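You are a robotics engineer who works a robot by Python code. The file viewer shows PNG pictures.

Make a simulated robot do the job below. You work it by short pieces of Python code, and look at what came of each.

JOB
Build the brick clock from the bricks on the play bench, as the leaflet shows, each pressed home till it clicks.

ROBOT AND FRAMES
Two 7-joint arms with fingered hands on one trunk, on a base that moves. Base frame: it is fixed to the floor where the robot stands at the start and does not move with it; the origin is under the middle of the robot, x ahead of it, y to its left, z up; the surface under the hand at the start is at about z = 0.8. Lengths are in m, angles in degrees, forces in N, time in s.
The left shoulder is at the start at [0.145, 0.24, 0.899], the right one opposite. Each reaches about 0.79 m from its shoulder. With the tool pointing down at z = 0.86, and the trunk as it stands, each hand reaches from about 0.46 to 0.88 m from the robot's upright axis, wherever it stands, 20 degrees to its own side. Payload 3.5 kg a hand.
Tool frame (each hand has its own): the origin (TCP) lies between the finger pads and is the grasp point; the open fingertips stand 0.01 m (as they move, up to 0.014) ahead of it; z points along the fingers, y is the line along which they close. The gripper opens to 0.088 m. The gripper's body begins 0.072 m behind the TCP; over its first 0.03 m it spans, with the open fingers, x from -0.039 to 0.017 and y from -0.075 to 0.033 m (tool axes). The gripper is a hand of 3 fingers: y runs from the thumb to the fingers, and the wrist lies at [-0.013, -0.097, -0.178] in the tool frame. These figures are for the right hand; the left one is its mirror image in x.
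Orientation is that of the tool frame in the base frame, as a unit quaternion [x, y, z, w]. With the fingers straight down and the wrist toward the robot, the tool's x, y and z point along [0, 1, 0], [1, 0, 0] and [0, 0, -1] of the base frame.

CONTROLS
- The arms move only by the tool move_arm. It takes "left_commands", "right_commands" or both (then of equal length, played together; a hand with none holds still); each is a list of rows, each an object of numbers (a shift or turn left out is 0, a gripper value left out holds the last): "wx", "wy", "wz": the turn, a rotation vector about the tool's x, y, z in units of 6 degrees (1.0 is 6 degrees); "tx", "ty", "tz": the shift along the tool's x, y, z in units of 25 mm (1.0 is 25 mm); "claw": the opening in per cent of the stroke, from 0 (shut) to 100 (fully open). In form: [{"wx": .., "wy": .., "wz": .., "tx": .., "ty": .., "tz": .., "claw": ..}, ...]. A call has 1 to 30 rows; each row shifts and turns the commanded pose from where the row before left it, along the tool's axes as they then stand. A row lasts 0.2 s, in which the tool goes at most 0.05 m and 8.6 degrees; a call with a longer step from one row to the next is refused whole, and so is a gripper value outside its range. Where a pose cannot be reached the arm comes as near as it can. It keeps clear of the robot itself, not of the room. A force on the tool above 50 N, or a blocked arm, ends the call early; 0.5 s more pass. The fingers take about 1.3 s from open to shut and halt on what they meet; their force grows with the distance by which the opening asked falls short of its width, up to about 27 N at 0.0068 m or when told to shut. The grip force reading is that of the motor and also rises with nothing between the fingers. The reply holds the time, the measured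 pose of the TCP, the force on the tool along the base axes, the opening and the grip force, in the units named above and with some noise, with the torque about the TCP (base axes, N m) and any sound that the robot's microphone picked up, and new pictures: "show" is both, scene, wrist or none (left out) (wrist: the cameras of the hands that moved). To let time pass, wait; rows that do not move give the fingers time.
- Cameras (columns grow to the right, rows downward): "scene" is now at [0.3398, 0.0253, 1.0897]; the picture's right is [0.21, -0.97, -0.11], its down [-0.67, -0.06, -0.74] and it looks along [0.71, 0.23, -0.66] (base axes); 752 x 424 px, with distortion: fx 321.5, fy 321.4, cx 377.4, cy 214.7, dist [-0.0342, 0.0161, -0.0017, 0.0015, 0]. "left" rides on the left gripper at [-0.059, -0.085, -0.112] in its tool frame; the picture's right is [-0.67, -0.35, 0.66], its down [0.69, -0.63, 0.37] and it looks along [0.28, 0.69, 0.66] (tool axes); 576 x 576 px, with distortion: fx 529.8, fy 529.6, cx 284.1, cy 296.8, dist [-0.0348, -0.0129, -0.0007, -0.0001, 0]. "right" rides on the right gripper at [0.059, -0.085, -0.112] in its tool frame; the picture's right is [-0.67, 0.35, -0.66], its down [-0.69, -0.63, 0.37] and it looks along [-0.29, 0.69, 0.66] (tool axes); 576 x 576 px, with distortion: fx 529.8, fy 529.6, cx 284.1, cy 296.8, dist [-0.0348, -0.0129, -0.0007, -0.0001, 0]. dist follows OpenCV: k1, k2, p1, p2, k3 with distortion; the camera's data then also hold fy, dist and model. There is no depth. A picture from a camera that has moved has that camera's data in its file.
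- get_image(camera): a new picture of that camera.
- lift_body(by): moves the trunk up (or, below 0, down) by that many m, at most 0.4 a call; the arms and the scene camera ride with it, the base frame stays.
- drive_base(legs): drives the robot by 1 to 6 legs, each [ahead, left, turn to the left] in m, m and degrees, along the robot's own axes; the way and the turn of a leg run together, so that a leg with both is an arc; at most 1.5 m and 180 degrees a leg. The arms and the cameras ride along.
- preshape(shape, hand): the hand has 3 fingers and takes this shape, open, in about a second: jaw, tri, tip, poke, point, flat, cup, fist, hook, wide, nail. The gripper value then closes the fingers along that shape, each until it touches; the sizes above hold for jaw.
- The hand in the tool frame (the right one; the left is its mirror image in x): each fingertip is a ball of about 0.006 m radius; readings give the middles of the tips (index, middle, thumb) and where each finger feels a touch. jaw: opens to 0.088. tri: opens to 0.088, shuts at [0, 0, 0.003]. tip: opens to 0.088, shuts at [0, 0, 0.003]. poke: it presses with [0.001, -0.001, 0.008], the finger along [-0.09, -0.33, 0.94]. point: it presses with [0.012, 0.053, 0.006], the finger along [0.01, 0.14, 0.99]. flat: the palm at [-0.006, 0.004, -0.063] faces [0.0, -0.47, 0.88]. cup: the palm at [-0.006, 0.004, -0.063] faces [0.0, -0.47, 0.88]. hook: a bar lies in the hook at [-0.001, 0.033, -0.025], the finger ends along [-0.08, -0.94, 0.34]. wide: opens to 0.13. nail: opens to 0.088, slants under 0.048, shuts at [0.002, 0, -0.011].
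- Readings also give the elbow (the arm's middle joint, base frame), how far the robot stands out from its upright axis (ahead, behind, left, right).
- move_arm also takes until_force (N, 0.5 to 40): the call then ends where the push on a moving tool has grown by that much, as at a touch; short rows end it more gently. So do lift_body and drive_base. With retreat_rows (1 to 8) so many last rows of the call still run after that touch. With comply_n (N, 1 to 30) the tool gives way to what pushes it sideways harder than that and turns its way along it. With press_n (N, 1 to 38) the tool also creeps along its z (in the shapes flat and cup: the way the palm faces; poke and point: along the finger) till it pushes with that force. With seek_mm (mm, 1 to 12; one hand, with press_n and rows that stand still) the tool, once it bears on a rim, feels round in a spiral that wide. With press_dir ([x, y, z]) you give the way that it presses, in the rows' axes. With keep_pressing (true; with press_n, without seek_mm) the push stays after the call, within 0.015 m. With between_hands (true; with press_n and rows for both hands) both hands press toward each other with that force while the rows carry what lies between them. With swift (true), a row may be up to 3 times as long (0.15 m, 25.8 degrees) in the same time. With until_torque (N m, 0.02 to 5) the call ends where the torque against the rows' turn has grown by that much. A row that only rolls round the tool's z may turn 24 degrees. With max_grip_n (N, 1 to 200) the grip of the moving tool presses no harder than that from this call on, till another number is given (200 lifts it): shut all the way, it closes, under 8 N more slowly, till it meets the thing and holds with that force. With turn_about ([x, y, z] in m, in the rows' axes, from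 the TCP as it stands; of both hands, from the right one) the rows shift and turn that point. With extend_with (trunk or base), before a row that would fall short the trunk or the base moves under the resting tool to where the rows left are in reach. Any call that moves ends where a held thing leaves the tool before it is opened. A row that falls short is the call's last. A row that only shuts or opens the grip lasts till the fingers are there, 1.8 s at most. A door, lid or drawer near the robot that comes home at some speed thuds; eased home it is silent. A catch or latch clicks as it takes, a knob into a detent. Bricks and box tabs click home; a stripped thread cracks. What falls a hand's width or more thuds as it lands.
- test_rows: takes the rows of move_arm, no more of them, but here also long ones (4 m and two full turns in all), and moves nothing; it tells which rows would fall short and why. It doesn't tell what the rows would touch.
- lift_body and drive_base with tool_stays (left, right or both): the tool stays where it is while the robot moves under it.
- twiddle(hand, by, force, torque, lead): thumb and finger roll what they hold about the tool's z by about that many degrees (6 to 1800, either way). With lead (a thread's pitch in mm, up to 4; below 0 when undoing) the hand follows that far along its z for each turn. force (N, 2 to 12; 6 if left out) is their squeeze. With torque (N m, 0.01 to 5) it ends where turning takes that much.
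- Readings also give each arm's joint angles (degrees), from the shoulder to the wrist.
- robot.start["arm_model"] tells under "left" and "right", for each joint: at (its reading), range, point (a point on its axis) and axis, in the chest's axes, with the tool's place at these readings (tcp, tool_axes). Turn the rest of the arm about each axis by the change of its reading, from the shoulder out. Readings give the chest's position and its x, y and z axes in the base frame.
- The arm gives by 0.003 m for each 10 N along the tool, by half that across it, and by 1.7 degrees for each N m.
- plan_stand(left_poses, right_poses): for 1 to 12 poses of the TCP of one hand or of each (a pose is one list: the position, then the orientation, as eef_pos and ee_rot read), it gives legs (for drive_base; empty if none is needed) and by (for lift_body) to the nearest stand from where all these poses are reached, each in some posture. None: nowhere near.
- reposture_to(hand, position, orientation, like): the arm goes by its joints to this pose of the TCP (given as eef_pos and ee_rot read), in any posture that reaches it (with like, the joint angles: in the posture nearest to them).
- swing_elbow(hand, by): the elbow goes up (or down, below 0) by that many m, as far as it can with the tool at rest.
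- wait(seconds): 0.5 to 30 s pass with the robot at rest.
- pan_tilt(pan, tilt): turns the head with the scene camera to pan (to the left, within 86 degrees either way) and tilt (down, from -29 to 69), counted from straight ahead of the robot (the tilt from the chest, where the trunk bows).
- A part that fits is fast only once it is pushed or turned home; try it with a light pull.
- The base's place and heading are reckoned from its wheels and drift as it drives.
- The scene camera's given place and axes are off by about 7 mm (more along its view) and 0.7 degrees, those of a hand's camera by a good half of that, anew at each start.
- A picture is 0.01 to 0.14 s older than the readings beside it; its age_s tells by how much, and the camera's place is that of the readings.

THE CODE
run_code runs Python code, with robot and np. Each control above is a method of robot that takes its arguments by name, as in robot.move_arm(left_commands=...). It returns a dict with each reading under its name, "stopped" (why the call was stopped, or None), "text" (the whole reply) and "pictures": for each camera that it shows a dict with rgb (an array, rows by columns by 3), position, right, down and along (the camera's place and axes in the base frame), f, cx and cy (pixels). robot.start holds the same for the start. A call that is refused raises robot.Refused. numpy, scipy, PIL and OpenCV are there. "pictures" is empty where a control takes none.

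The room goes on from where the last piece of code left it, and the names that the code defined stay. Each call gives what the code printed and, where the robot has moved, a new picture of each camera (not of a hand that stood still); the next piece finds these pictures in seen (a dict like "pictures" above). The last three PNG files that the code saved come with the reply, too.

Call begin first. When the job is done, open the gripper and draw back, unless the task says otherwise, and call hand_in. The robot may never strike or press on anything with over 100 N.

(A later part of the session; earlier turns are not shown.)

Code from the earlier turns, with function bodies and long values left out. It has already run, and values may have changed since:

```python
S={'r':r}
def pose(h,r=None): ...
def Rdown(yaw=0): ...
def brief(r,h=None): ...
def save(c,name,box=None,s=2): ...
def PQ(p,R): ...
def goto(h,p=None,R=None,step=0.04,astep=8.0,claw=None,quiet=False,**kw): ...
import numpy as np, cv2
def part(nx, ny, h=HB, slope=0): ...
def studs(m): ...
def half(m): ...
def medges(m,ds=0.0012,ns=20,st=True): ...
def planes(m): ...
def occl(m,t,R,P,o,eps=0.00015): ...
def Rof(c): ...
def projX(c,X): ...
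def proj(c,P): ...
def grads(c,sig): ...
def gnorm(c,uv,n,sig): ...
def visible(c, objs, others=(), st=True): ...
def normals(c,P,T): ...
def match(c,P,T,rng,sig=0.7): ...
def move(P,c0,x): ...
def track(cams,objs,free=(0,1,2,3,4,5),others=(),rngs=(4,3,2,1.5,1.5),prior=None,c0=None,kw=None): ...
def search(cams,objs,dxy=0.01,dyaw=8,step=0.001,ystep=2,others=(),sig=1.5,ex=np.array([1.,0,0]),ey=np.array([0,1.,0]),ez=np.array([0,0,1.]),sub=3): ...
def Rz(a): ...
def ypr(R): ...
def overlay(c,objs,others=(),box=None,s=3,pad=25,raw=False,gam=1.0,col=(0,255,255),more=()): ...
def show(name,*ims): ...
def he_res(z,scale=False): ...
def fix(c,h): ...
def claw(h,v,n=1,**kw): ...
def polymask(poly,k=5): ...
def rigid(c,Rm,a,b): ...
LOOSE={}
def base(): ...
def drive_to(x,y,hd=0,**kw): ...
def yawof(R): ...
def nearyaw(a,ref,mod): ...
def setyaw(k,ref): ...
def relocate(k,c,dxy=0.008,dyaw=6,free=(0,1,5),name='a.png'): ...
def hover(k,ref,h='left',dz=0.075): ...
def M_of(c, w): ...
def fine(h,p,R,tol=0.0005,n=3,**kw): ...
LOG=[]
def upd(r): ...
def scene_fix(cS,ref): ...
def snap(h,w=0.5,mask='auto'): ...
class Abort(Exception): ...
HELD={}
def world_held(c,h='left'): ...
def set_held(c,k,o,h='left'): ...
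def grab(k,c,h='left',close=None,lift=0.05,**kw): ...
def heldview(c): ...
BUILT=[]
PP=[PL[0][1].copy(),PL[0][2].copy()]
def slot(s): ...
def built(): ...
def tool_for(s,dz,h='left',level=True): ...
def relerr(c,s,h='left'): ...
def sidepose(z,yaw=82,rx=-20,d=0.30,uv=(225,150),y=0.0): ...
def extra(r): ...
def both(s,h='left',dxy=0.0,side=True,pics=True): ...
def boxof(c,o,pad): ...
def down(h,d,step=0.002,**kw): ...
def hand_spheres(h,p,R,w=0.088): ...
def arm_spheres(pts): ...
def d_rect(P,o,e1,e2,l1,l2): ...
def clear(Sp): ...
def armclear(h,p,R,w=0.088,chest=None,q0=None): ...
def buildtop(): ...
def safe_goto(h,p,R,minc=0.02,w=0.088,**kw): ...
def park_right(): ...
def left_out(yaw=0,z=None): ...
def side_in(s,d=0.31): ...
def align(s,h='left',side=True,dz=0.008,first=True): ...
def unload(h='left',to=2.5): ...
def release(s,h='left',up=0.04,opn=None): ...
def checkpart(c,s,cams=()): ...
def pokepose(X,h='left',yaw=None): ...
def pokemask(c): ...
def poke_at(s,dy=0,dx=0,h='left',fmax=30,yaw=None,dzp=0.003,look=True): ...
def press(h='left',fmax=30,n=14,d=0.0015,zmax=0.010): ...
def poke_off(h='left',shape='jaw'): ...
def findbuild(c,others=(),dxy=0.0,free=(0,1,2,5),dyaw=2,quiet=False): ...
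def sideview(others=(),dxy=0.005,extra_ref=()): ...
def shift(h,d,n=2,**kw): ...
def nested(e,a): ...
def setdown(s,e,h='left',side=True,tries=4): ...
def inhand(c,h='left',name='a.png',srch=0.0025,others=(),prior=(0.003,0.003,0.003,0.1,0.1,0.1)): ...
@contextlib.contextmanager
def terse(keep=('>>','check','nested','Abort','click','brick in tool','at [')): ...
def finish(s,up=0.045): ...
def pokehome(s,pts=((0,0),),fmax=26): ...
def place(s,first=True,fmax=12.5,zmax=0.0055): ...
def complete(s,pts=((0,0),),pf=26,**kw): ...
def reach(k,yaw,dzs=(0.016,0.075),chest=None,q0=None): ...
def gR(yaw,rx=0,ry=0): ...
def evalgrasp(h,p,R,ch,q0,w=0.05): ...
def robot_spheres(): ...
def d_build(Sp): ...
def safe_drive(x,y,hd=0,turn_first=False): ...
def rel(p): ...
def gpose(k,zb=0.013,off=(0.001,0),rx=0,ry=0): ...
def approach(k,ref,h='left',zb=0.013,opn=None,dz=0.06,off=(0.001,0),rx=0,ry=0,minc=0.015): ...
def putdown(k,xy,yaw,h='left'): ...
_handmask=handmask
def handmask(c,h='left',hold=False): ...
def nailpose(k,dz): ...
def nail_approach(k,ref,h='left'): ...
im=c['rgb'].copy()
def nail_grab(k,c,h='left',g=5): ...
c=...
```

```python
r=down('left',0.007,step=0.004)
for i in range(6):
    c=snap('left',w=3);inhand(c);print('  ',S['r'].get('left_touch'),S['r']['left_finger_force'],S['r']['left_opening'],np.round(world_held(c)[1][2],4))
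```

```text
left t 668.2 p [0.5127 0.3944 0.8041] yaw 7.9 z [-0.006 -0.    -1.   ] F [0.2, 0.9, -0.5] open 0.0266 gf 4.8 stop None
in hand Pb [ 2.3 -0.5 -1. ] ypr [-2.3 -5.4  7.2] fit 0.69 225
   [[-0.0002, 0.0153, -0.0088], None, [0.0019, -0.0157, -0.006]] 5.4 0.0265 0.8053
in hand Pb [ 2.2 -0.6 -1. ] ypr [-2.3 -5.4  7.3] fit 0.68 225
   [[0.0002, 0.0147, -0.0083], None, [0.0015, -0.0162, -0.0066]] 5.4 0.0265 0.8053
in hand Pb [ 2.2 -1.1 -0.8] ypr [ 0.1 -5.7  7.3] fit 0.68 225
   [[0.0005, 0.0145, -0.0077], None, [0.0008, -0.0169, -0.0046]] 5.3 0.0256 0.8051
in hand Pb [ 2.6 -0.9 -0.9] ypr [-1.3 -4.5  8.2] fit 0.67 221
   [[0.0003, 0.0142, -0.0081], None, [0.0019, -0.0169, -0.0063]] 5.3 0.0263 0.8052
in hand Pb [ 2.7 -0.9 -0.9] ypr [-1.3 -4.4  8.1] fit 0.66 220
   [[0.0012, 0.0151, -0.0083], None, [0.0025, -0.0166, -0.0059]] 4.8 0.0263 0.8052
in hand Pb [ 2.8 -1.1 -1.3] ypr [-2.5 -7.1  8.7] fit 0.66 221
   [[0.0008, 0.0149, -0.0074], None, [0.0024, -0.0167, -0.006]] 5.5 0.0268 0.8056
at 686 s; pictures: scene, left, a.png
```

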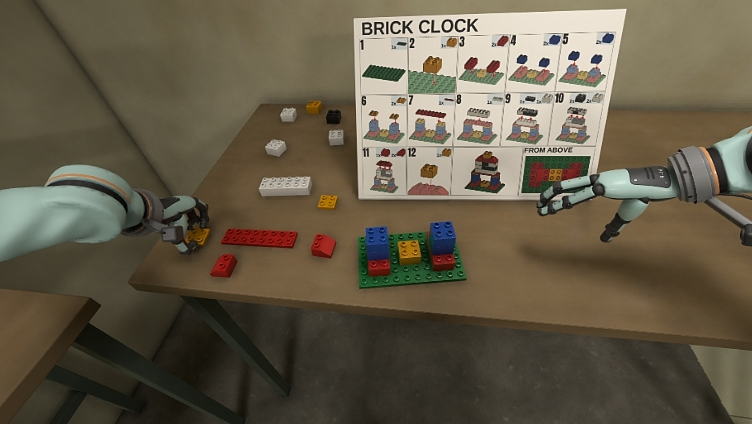

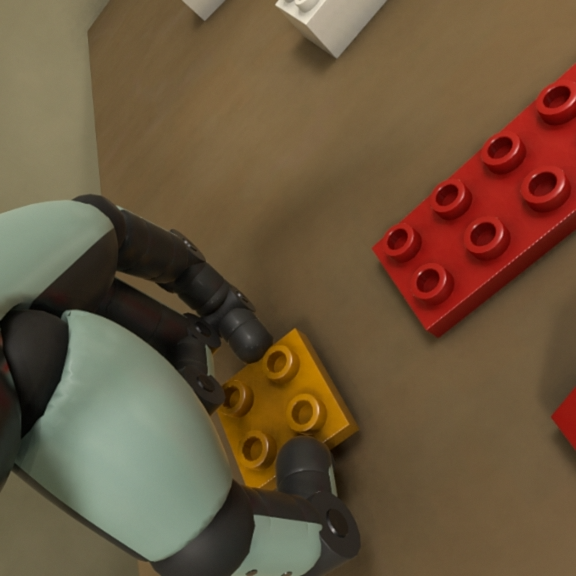

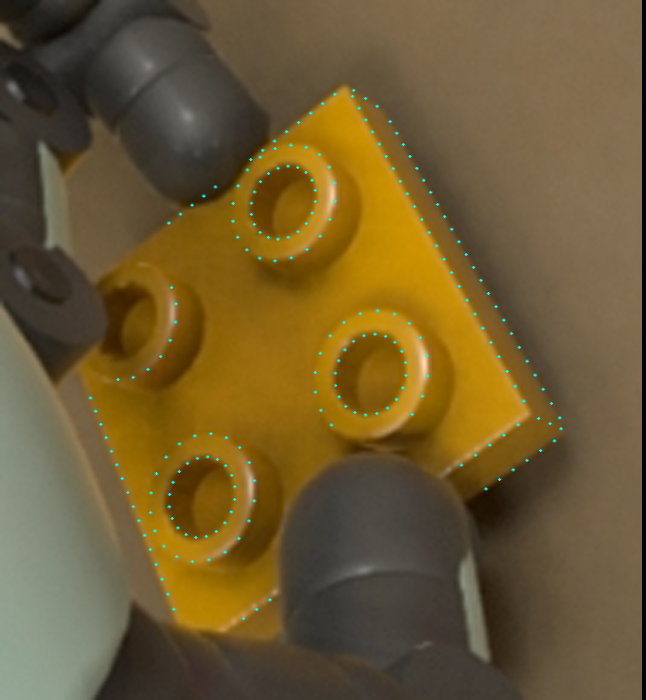

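```python
def align(s,h='left',side=True,dz=0.008,first=True,tt=1.5,n=4,tl=0.0009):
    if first:
        p,Rt=tool_for(s,0.03,h);p0,R0=pose(h);z=max(buildtop()+0.025+(p[2]-slot(s)[1][2]-0.03),p[2],min(p0[2],0.93))
        safe_goto(h,[p[0],p[1],z],Rt,quiet=True,w=0.05);safe_goto(h,p,Rt,quiet=True,w=0.05)
        if side: side_in(s)
        c,e,a=both(s,h,dxy=0.007,side=False,pics=False)
    for i in range(n):
        p,Rt=tool_for(s,dz,h);r=goto(h,p,Rt,step=0.008,quiet=True,until_force=4)
        if r['stopped']: raise Abort('touched')
        c,e,a=both(s,h,side=side)
        if np.linalg.norm(e[:2])<tl and abs(a[0])<1.3+tt/3 and np.abs(a[1:]).max()<tt: break
    return c,e,a
del LOOSE['Pb']
side_in('PL')
down('left',-0.04,step=0.008)
p0,R0=pose('left');goto('left',[0.515,0.20,0.845],R0,step=0.025,quiet=True);goto('left',[0.512,0.17,0.895],R0,step=0.02,quiet=True)
c=snap('left');inhand(c)
with terse(keep=('>>','slot','in hand')): c,e,a=align('PL',tt=3,n=3,tl=0.0012,dz=0.009)
```

```text
left t 689.1 p [0.5119 0.3949 0.8445] yaw 7.9 z [-0.006 -0.    -1.   ] F [-0.2, 0.4, 0.5] open 0.0261 gf 4.8 stop None
in hand Pb [ 4.3 -0.7  0.2] ypr [-1.8 -1.1 19.1] fit 0.64 226
in hand Pb [ 4.1 -1.6  0.8] ypr [-1.  -0.1 20. ] fit 0.63 226
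  brick vs slot (mm) [ 0.78  1.78 29.59] ypr [0.4 0.8 0.7]
  brick vs slot (mm) [ 0.78  1.78 29.59] ypr [0.4 0.8 0.7]
in hand Pb [ 2.9 -1.4  1.4] ypr [-1.1 -2.6 18.5] fit 0.55 225
  brick vs slot (mm) [-0.66 -0.75  8.22] ypr [ 0.7 -2.3 -1.2]
  brick vs slot (mm) [-0.26 -0.69  7.85] ypr [ 0.5 -3.2 -1.3]
in hand Pb [ 2.4 -1.3  2. ] ypr [-3.  -2.8 17.4] fit 0.36 225
  brick vs slot (mm) [ 1.71 -0.56  9.14] ypr [-1.6  0.  -1.5]
  brick vs slot (mm) [ 0.65 -1.17 10.3 ] ypr [-0.9  0.3 -5.3]
in hand Pb [ 4.  -0.6  0.7] ypr [-1.4 -2.3 11.8] fit 0.39 228
  brick vs slot (mm) [0.92 1.38 8.04] ypr [ 0.8  0.4 -1.4]
  brick vs slot (mm) [1.   1.33 7.99] ypr [-0.6  0.  -3.3]
at 701 s; pictures: scene, right, left, a.png
```

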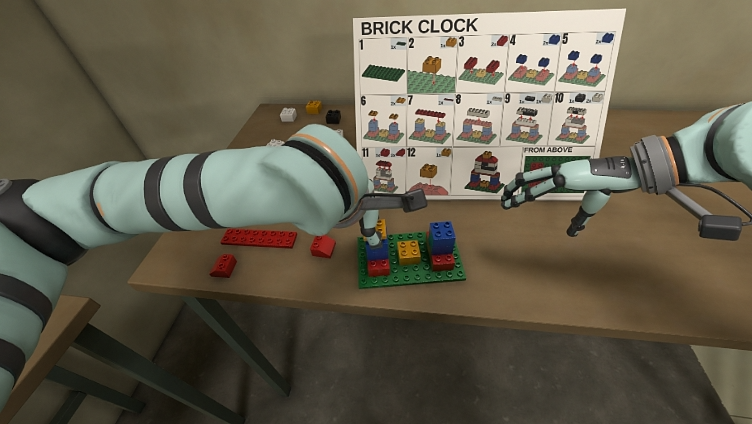

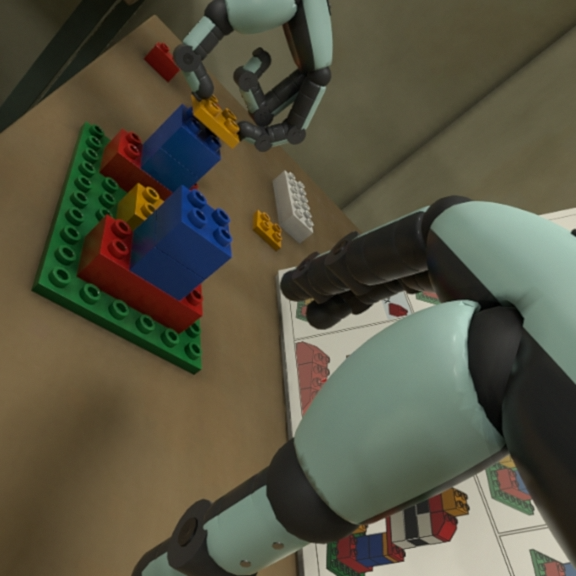

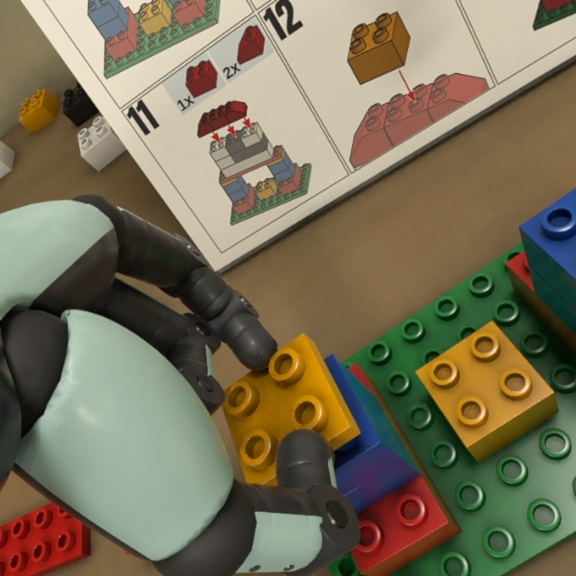

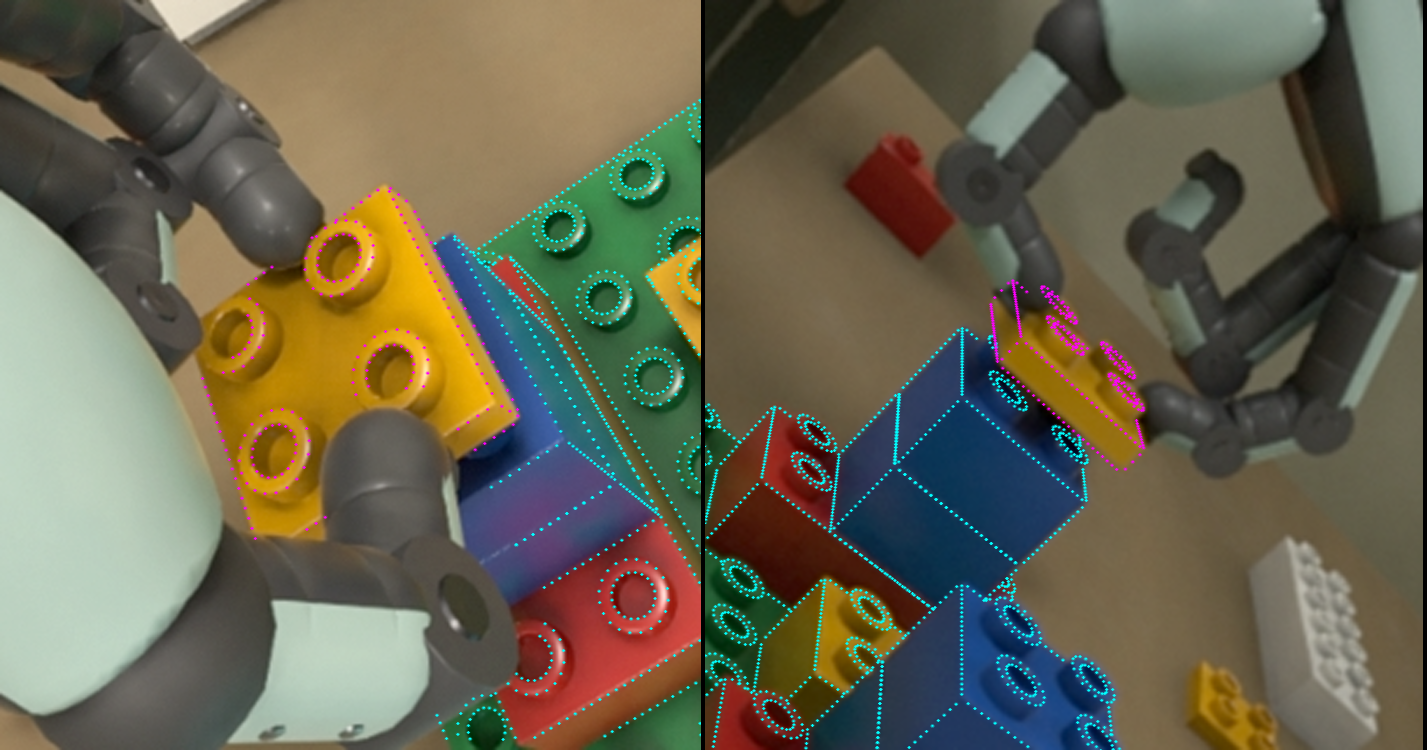

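```python
shift('left',PP[1]@[-e[0],-e[1],-0.002])
r=down('left',0.008,step=0.001,until_force=2)
c,e,a=both('PL');print(S['r'].get('left_touch'),S['r']['left_opening'],S['r']['left_mean force'])
```

```text
>> stopped in row 4 (left hand): the force on the tool changed by as much as was asked; the commanded pose now lies on the row's line, as far along as the tool got
left t 702.9 p [0.5118 0.0758 0.8687] yaw 14.5 z [ 0.009 -0.23  -0.973] F [-0.1, -0.1, -0.5] open 0.0231 gf 4.5 stop stopped in row 4 (left hand): the force on the tool changed by as much as was asked; the commanded pose now lies on the row's line, as far along as the tool got
in hand Pb [4.3 0.2 0.8] ypr [-2.7 -2.1  9. ] fit 0.65 221
build [521.   32.8 799.9] 12.8 moved [0.3 1.  1.2] fit 0.53 1805
  brick vs slot (mm) [ 0.53 -0.02  3.17] ypr [-0.3  0.2 -4.2]
side [-1.  -3.1 -3.2] [-0.11  0.24  0.15] 0.5 2683
two views: in tool [ 4.  -0.2  0.2] 0.45 502
  brick vs slot (mm) [ 0.11 -0.25  3.82] ypr [-0.4  0.5 -4.4]
[[-0.0007, 0.0146, -0.0057], None, [0.0021, -0.016, -0.0049]] 0.0231 [0.03, 0.18, -0.77]
at 704 s; pictures: scene, left, a.png
```

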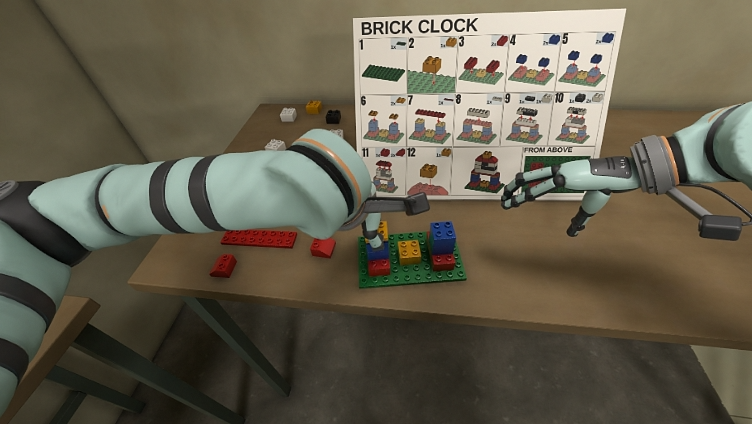

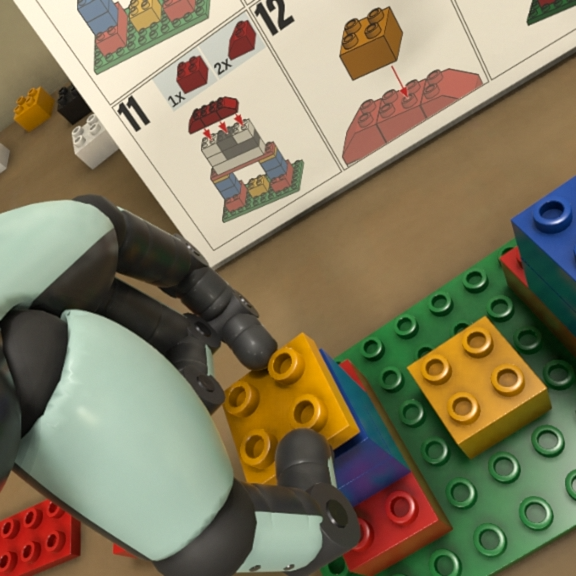

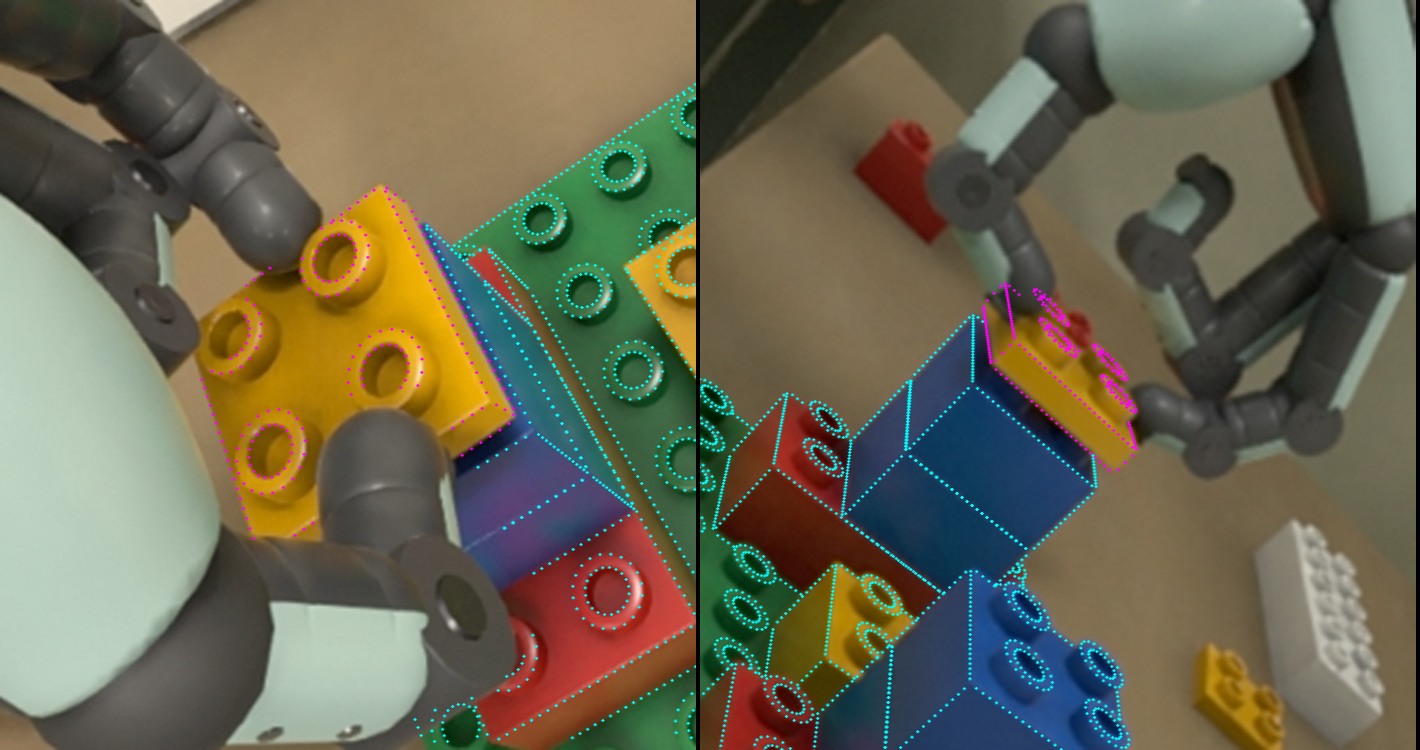

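```python
r=down('left',0.004,step=0.001,until_force=4)
with terse(keep=('slot','>>')): c,e,a=both('PL')
print(S['r'].get('left_touch'),S['r']['left_opening'],S['r']['left_mean force'])
if np.linalg.norm(e[:2])<0.001 and e[2]<0.004:
    with terse(keep=('>>','check','build')):
        c=release('PL',up=0.045,opn=50);c2=sideview();dz=checkpart(c,'PL',[c2])
    show('b.png',overlay(c,built(),s=-650,gam=0.8),overlay(c2,built(),s=-650,gam=0.8))
```

```text
>> stopped in row 4 (left hand): the force on the tool changed by as much as was asked; the commanded pose now lies on the row's line, as far along as the tool got
left t 705.3 p [0.5112 0.0759 0.868 ] yaw 14.6 z [ 0.01  -0.228 -0.974] F [-0.8, -1.2, 1.9] open 0.0233 gf 5.2 stop stopped in row 4 (left hand): the force on the tool changed by as much as was asked; the commanded pose now lies on the row's line, as far along as the tool got
  brick vs slot (mm) [ 0.13 -0.32  3.26] ypr [-0.3  1.1 -3.6]
  brick vs slot (mm) [ 0.09 -0.28  3.32] ypr [-0.2  1.2 -3.2]
[[-0.002, 0.0148, -0.0065], None, [0.0014, -0.0153, -0.0049]] 0.0233 [0.2, -0.5, 1.51]
build [518.2  34.6 798.5] 12.82 moved [-1.9  2.5 -0.5] fit 0.12 1779
check PL dz 0.01 mm tilt [-0.1 -0.5] 0.22 545
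at 710 s; pictures: scene, left, a.png, b.png
```

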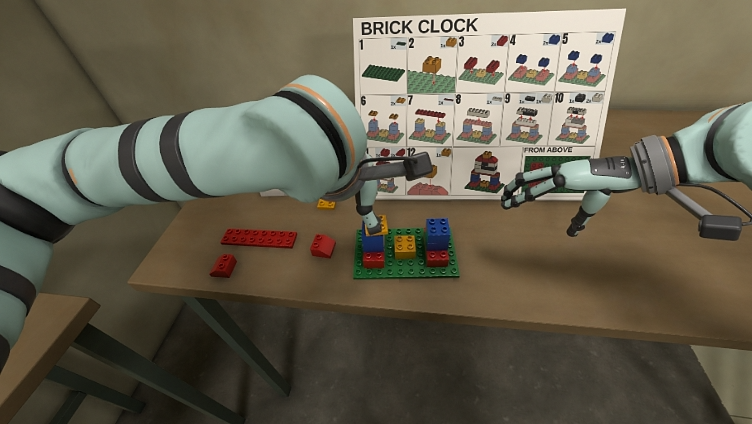

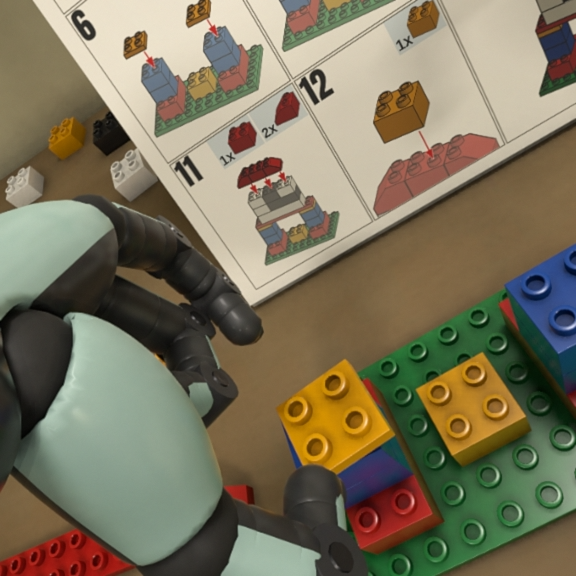

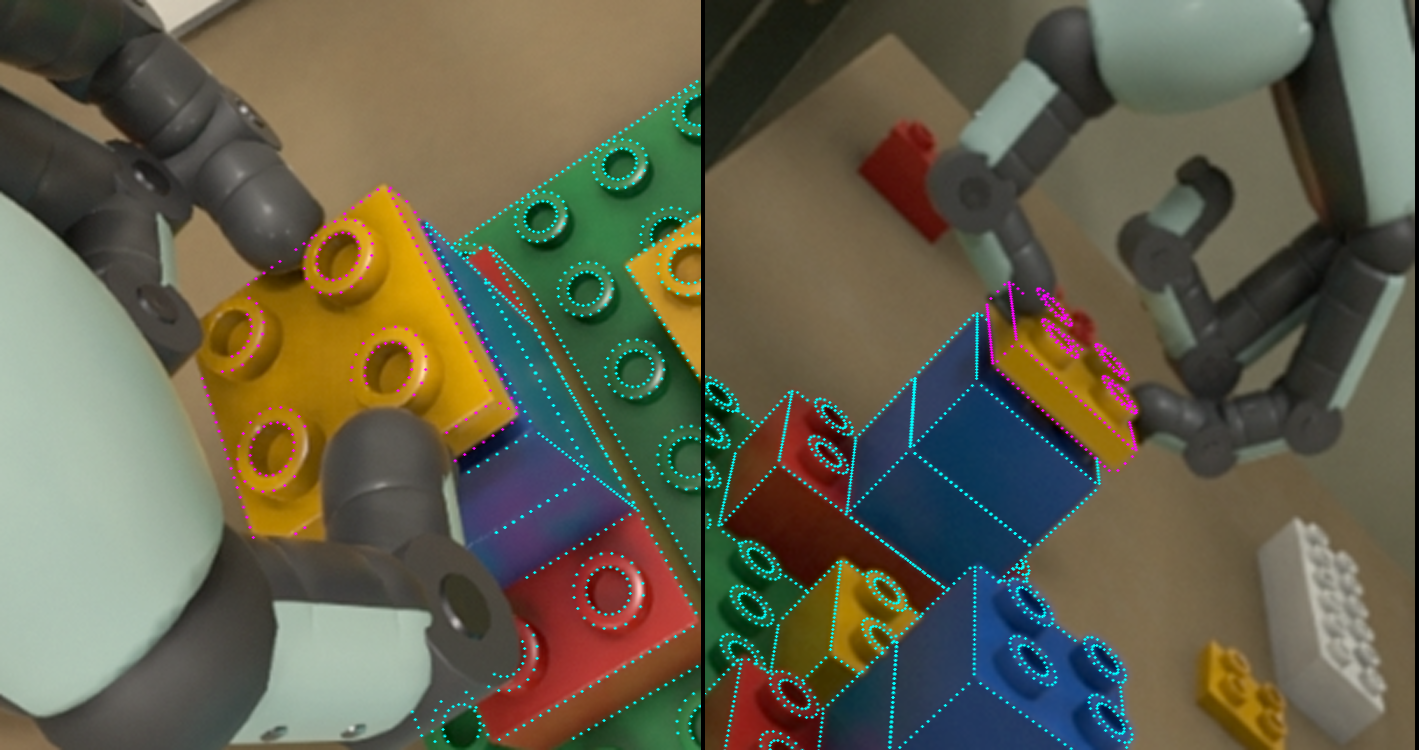

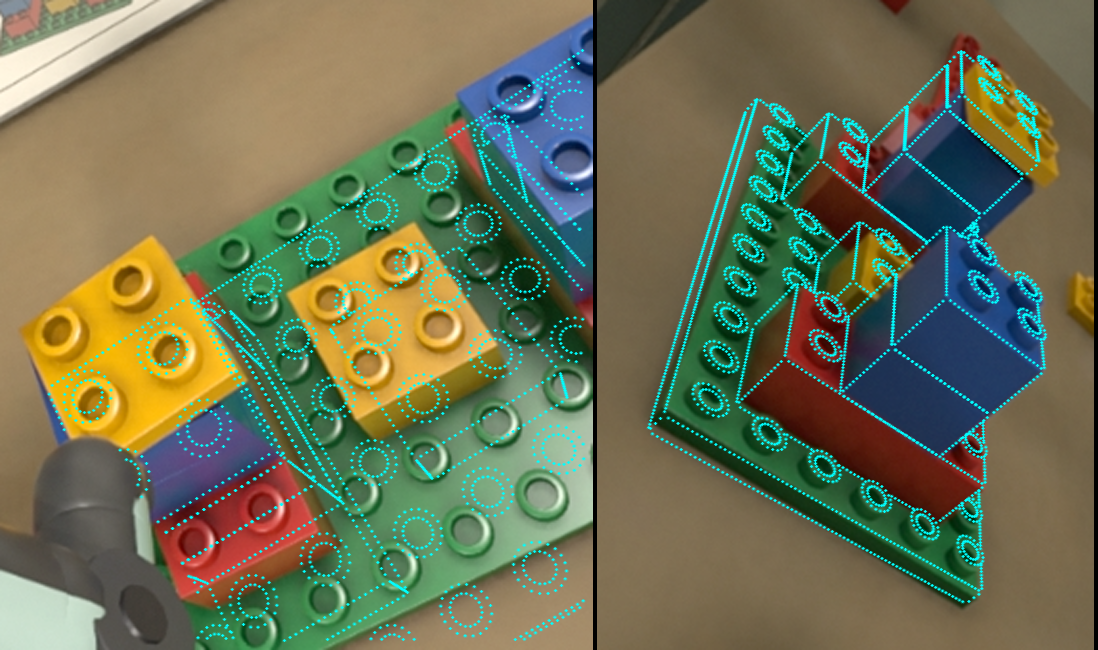

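```python
for l in LOG[-7:]: print(l['clock'],l['left_eef_pos'],l['left_opening'],l['left_fingertips'],l['left_wrist_force'],l.get('left_touch'))
BUILT.remove('PL')
c=snap('left');o,sc=search([c],built(),dxy=0.022,step=0.001,dyaw=10,ystep=2,others=[slot('PL')]);print(sc,o[0][1],ypr(o[0][2]))
PP[0],PP[1]=o[0][1],o[0][2];findbuild(c,[slot('PL')]);BUILT.append('PL')
c2=sideview();checkpart(c,'PL',[c2])
show('b.png',overlay(c,built(),s=-750,gam=0.8),overlay(c2,built(),s=-750,gam=0.8))
```

```text
705.3 [0.5112, 0.0759, 0.868] 0.0233 [[-0.0012, 0.0167, -0.011], [0.0078, -0.0017, -0.0466], [-0.0015, -0.019, -0.0108]] [-0.8, -1.2, 1.9] [[-0.0018, 0.0158, -0.0063], None, [0.001, -0.0154, -0.0052]]
705.8 [0.5112, 0.076, 0.8681] 0.0233 [[-0.0012, 0.0167, -0.011], [0.0078, -0.0017, -0.0466], [-0.0015, -0.019, -0.0108]] [-0.1, -1.2, 1.4] [[-0.0022, 0.0148, -0.0056], None, [0.001, -0.0164, -0.005]]
706.3 [0.5112, 0.076, 0.8681] 0.0233 [[-0.0012, 0.0167, -0.011], [0.0078, -0.0017, -0.0466], [-0.0015, -0.019, -0.0108]] [-0.3, -0.7, 0.9] [[-0.002, 0.0148, -0.0065], None, [0.0014, -0.0153, -0.0049]]
707.6 [0.5107, 0.0755, 0.8684] 0.0462 [[0.0002, 0.03, -0.0111], [0.0068, -0.0032, -0.0399], [-0.0004, -0.0287, -0.0119]] [-1.6, 0.3, 1.8] [[0.0033, 0.028, -0.0058], None, None]
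708.8 [0.51, 0.0762, 0.9128] 0.0438 [[0.0002, 0.0278, -0.0107], [0.0068, -0.0032, -0.0399], [-0.0004, -0.0287, -0.0119]] [-0.3, -0.8, -0.7] None
709.3 [0.5101, 0.0761, 0.9125] 0.0438 [[0.0002, 0.0278, -0.0107], [0.0068, -0.0032, -0.0399], [-0.0004, -0.0287, -0.0119]] [0.4, 0.2, -0.6] None
709.8 [0.5101, 0.0761, 0.9123] 0.0438 [[0.0002, 0.0278, -0.0107], [0.0068, -0.0032, -0.0399], [-0.0004, -0.0287, -0.0119]] [0.2, 0.0, 1.0] None
0.5932016937514538 [0.5300517  0.03914133 0.79896021] [8.77157754 0.         0.        ]
build [530.4  39.4 797.5] 8.74 moved [ 0.4  0.3 -1.5] fit 0.53 2139
side [-0.9 -1.9 -0.9] [-0.13  0.3   0.15] 0.47 2857
check PL dz 2.05 mm tilt [ 0.6 -0.6] 0.24 575
at 711 s; pictures: scene, b.png
```

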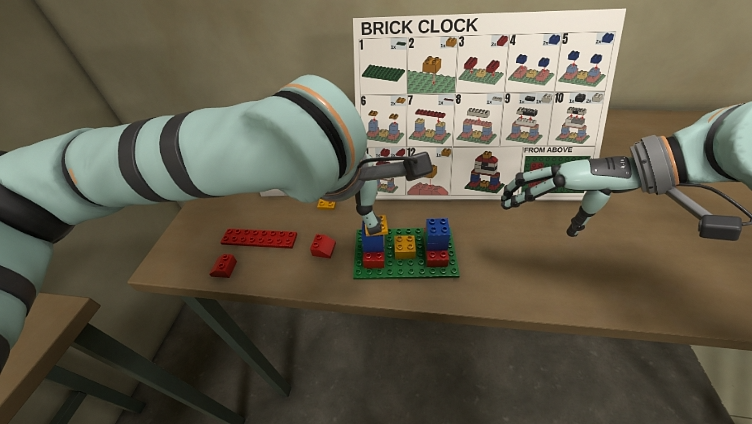

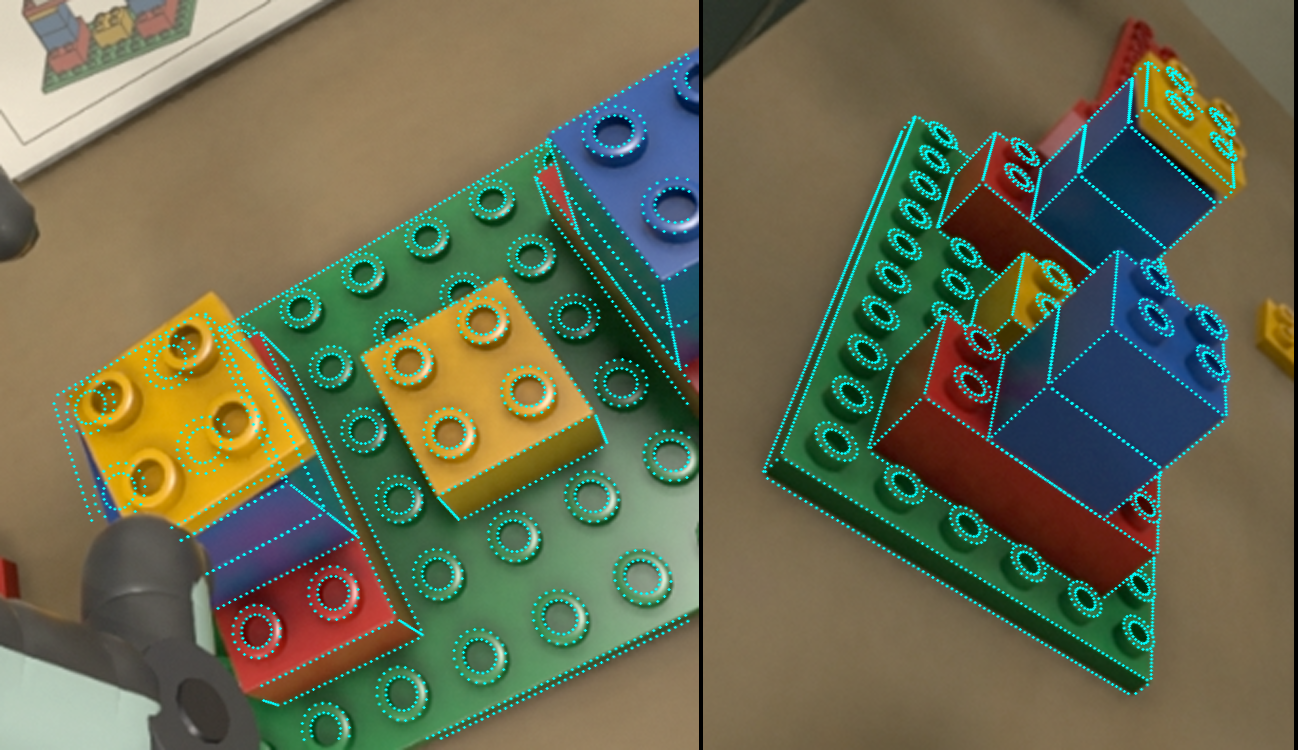

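```python
BUILT.remove('PL')
m,t,R=slot('PL')
o,sc=search([c,c2],[(m,t+[0,0,0.0044],R)],dxy=0.01,step=0.001,dyaw=16,ystep=2,others=built(),sub=1)
o,x,stt=track([c,c2],o,others=built(),rngs=(5,4,3,2,1.5,1.5),prior=(0.003,0.003,0.002,0.1,0.1,0.1))
print(sc,stt['fit'],np.round(R.T@(o[0][1]-t)*1000,1),np.round(ypr(R.T@o[0][2]),1))
show('b.png',overlay(c,built(),s=-750,gam=0.8,others=o,more=[(o,(255,0,255))],box=boxof(c,o,60)),overlay(c2,built(),s=-750,gam=0.8,others=o,more=[(o,(255,0,255))],box=boxof(c2,o,60)))
```

```text
0.642746861756282 0.59 [-1.5 -5.6  4.2] [ 7.  -0.4  1.3]
at 711 s; pictures: b.png
```

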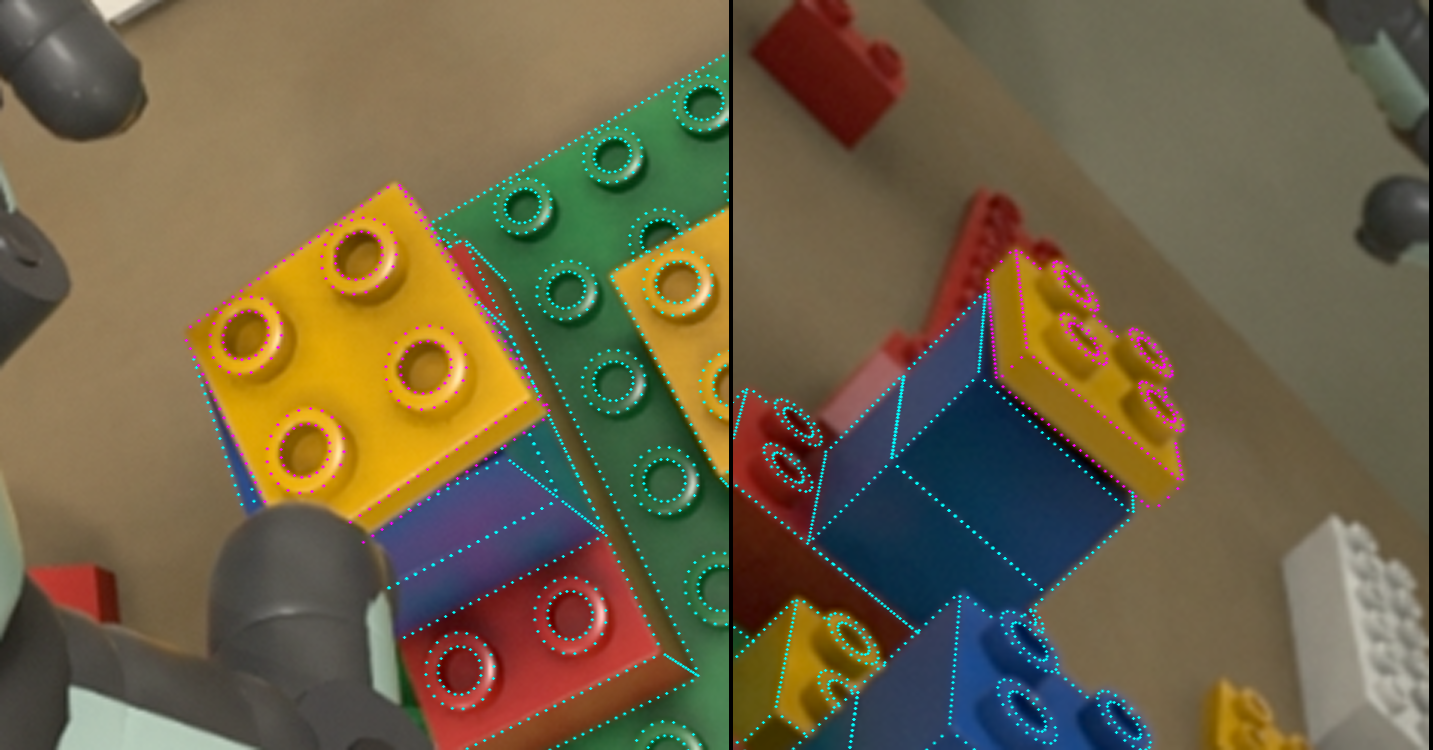

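```python
LOOSE['Pb']=(m,o[0][1].copy(),Rz(ypr(o[0][2])[0]))
p0,R0=pose('left');safe_goto('left',p0+[0,0,0.02],Rdown(14),quiet=True,w=0.05)
r=upd(robot.preshape(shape='jaw',hand='left'));claw('left',55)
def regrasp_high(k,h='left',zb=0.0045):
    for dz in (0.03,0.014,0.0):
        p,Rt=gpose(k,zb+dz);r=fine(h,p,Rt,tol=0.0009,n=2 if dz else 3,until_force=3)
        if r['stopped']: raise Abort('touch')
        c=snap(h);old=PP[0].copy();findbuild(c,[LOOSE[k]]);m,t,R=LOOSE[k];LOOSE[k]=(m,t+PP[0]-old,R)
        if relocate(k,c,dxy=0.003,dyaw=0)['fit']<0.3: raise Abort('not seen')
    print('in tool',np.round(c['tR'].inv().apply(LOOSE[k][1]-c['tp'])*1000,1),c['tips'].tolist());return c
c=regrasp_high('Pb');c2=snap('right');save(c2,'b.png',box=(100,0,400,300),s=3)
```

```text
fine 1 [-0.2  0.8 -1.2] [0.   0.   0.13] F [-0.2, -0.3, -0.1] None
build [530.3  39.1 799. ] 8.73 moved [-0.2 -0.3  1.5] fit 0.53 1608
Pb at [0.5223 0.0807 0.8671] yaw 15.0 moved [ 0.  -0.1  0. ] sc 0.72 0.62 281
fine 1 [ 0.7 -0.8 -0.1] [ 0.07  0.09 -0.15] F [0.0, 0.2, -0.7] None
build [530.4  40.4 798.4] 8.79 moved [ 0.2  1.3 -0.5] fit 0.54 1680
Pb at [0.5223 0.0819 0.8666] yaw 15.2 moved [-0.1 -0.1  0. ] sc 0.70 0.57 258
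fine 2 [-1.3  0.6 -0.4] [-0.34  0.12  0.08] F [-0.3, -0.3, 0.4] None
build [529.9  39.9 798.1] 8.77 moved [-0.5 -0.5 -0.3] fit 0.52 1745
Pb at [0.5219 0.0815 0.8662] yaw 15.4 moved [0. 0. 0.] sc 0.72 0.59 282
in tool [-0.2  0.6  7.5] [[-0.0046, 0.0302, 0.003], [0.0089, 0.0299, 0.003], [0.0001, -0.0302, 0.0023]]
at 726 s; pictures: scene, left, a.png, b.png
```

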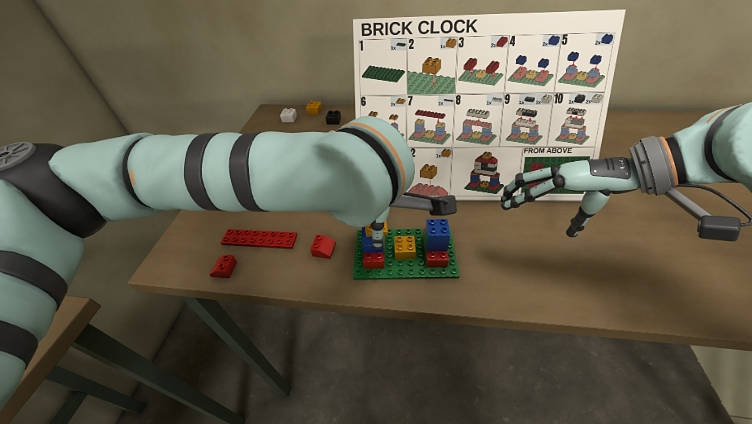

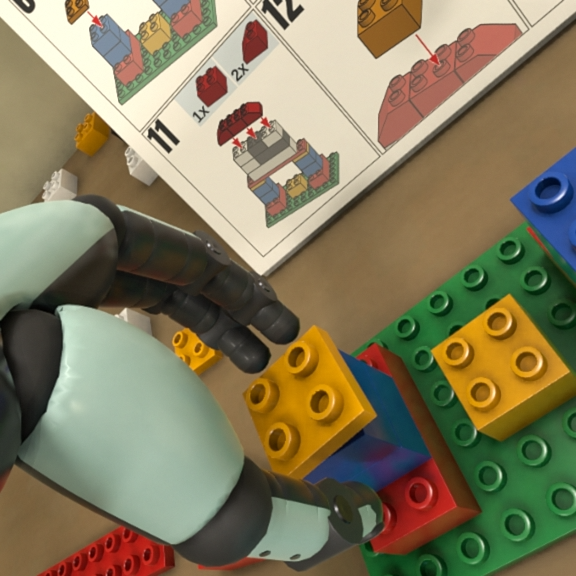

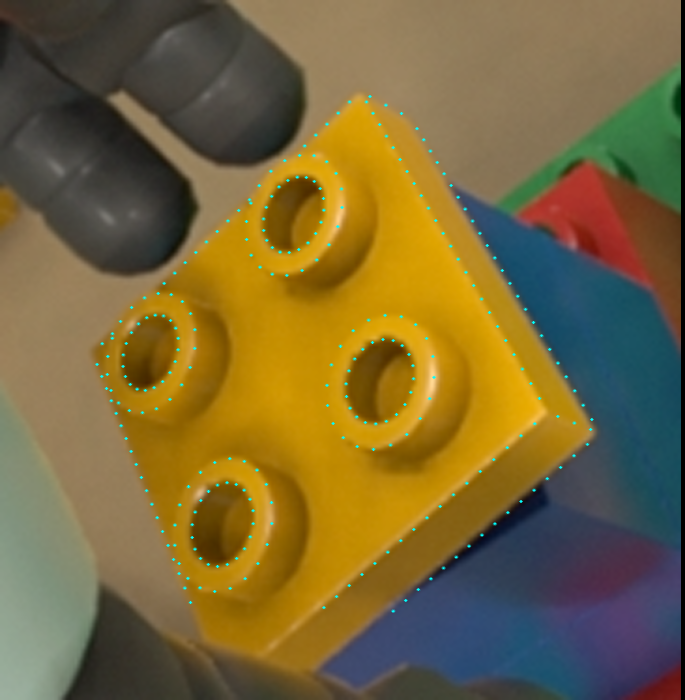

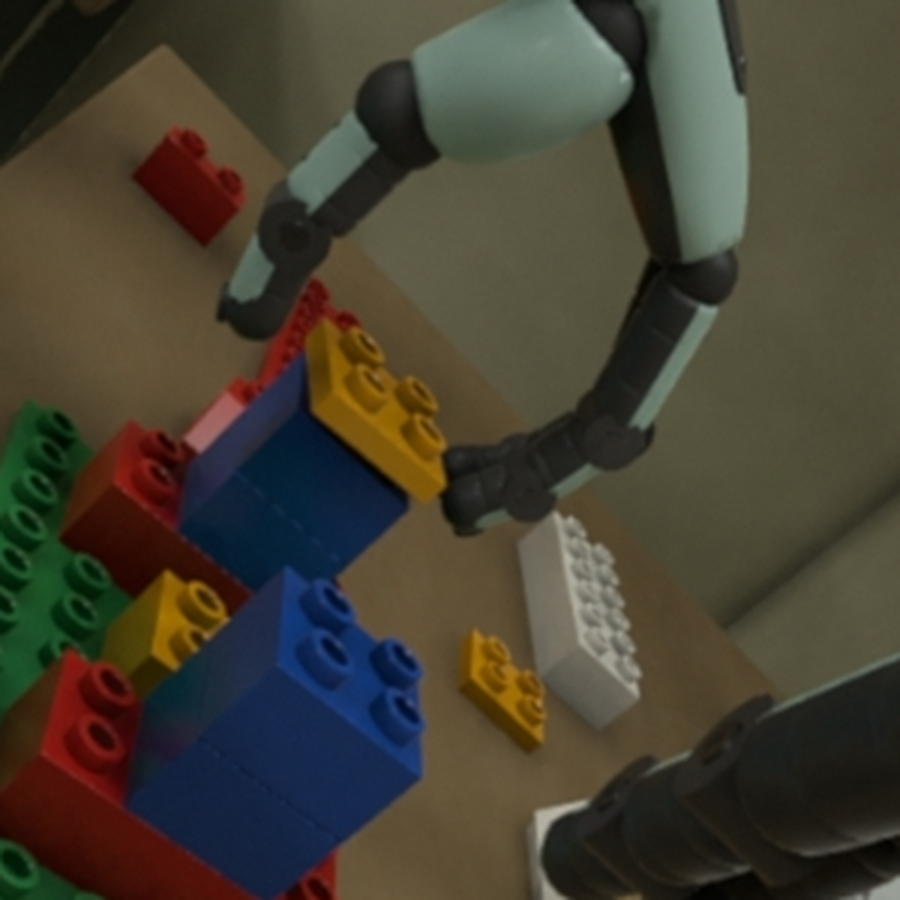

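```python
set_held(c,'Pb',LOOSE['Pb'])
r=claw('left',38,max_grip_n=6);r=claw('left',20,n=2,max_grip_n=6);brief(r,'left');print(r.get('left_touch'))
c=snap('left');inhand(c);print(S['r'].get('left_touch'),S['r']['left_finger_force'])
down('left',-0.004,step=0.002)
c,e,a=both('PL',dxy=0.006);print(S['r'].get('left_touch'),S['r']['left_finger_force'])
```

```text
left t 728.1 p [0.5213 0.0815 0.8737] yaw 15.3 z [-0.002 -0.006 -1.   ] F [0.4, 0.0, 0.1] open 0.0276 gf 6.2 stop None
[[-0.0057, 0.0166, 0.0031], [0.009, 0.0158, 0.0032], [-0.0001, -0.0155, 0.002]]
in hand Pb [ 0.6 -0.3  8.5] ypr [ 0.2 -0.8  1. ] fit 0.63 231
[[-0.0049, 0.0157, 0.0024], [0.0096, 0.0154, 0.0043], [0.0006, -0.0162, 0.002]] 5.9
left t 729.4 p [0.5214 0.082  0.8784] yaw 15.4 z [-0.002 -0.006 -1.   ] F [-0.3, 1.0, -0.1] open 0.0277 gf 6.1 stop None
in hand Pb [-0.8  0.5  8.6] ypr [ 0.4 -0.9  1.1] fit 0.66 237
build [529.2  38.9 798.4] 9.56 moved [-0.8 -1.   0.3] fit 0.52 1751
  brick vs slot (mm) [-0.04 -5.12  7.45] ypr [ 6.1 -0.6  0.7]
side [-1.4 -1.8 -1.8] [-0.16  0.29  0.15] 0.49 2662
two views: in tool [-1.3 -0.2  7.6] 0.51 521
  brick vs slot (mm) [-0.76 -5.69  8.4 ] ypr [ 6.1 -0.   0.5]
[[-0.0047, 0.0148, 0.0027], [0.0085, 0.0159, 0.0034], [0.0004, -0.0154, 0.0022]] 5.9
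at 730 s; pictures: scene, left, a.png
```

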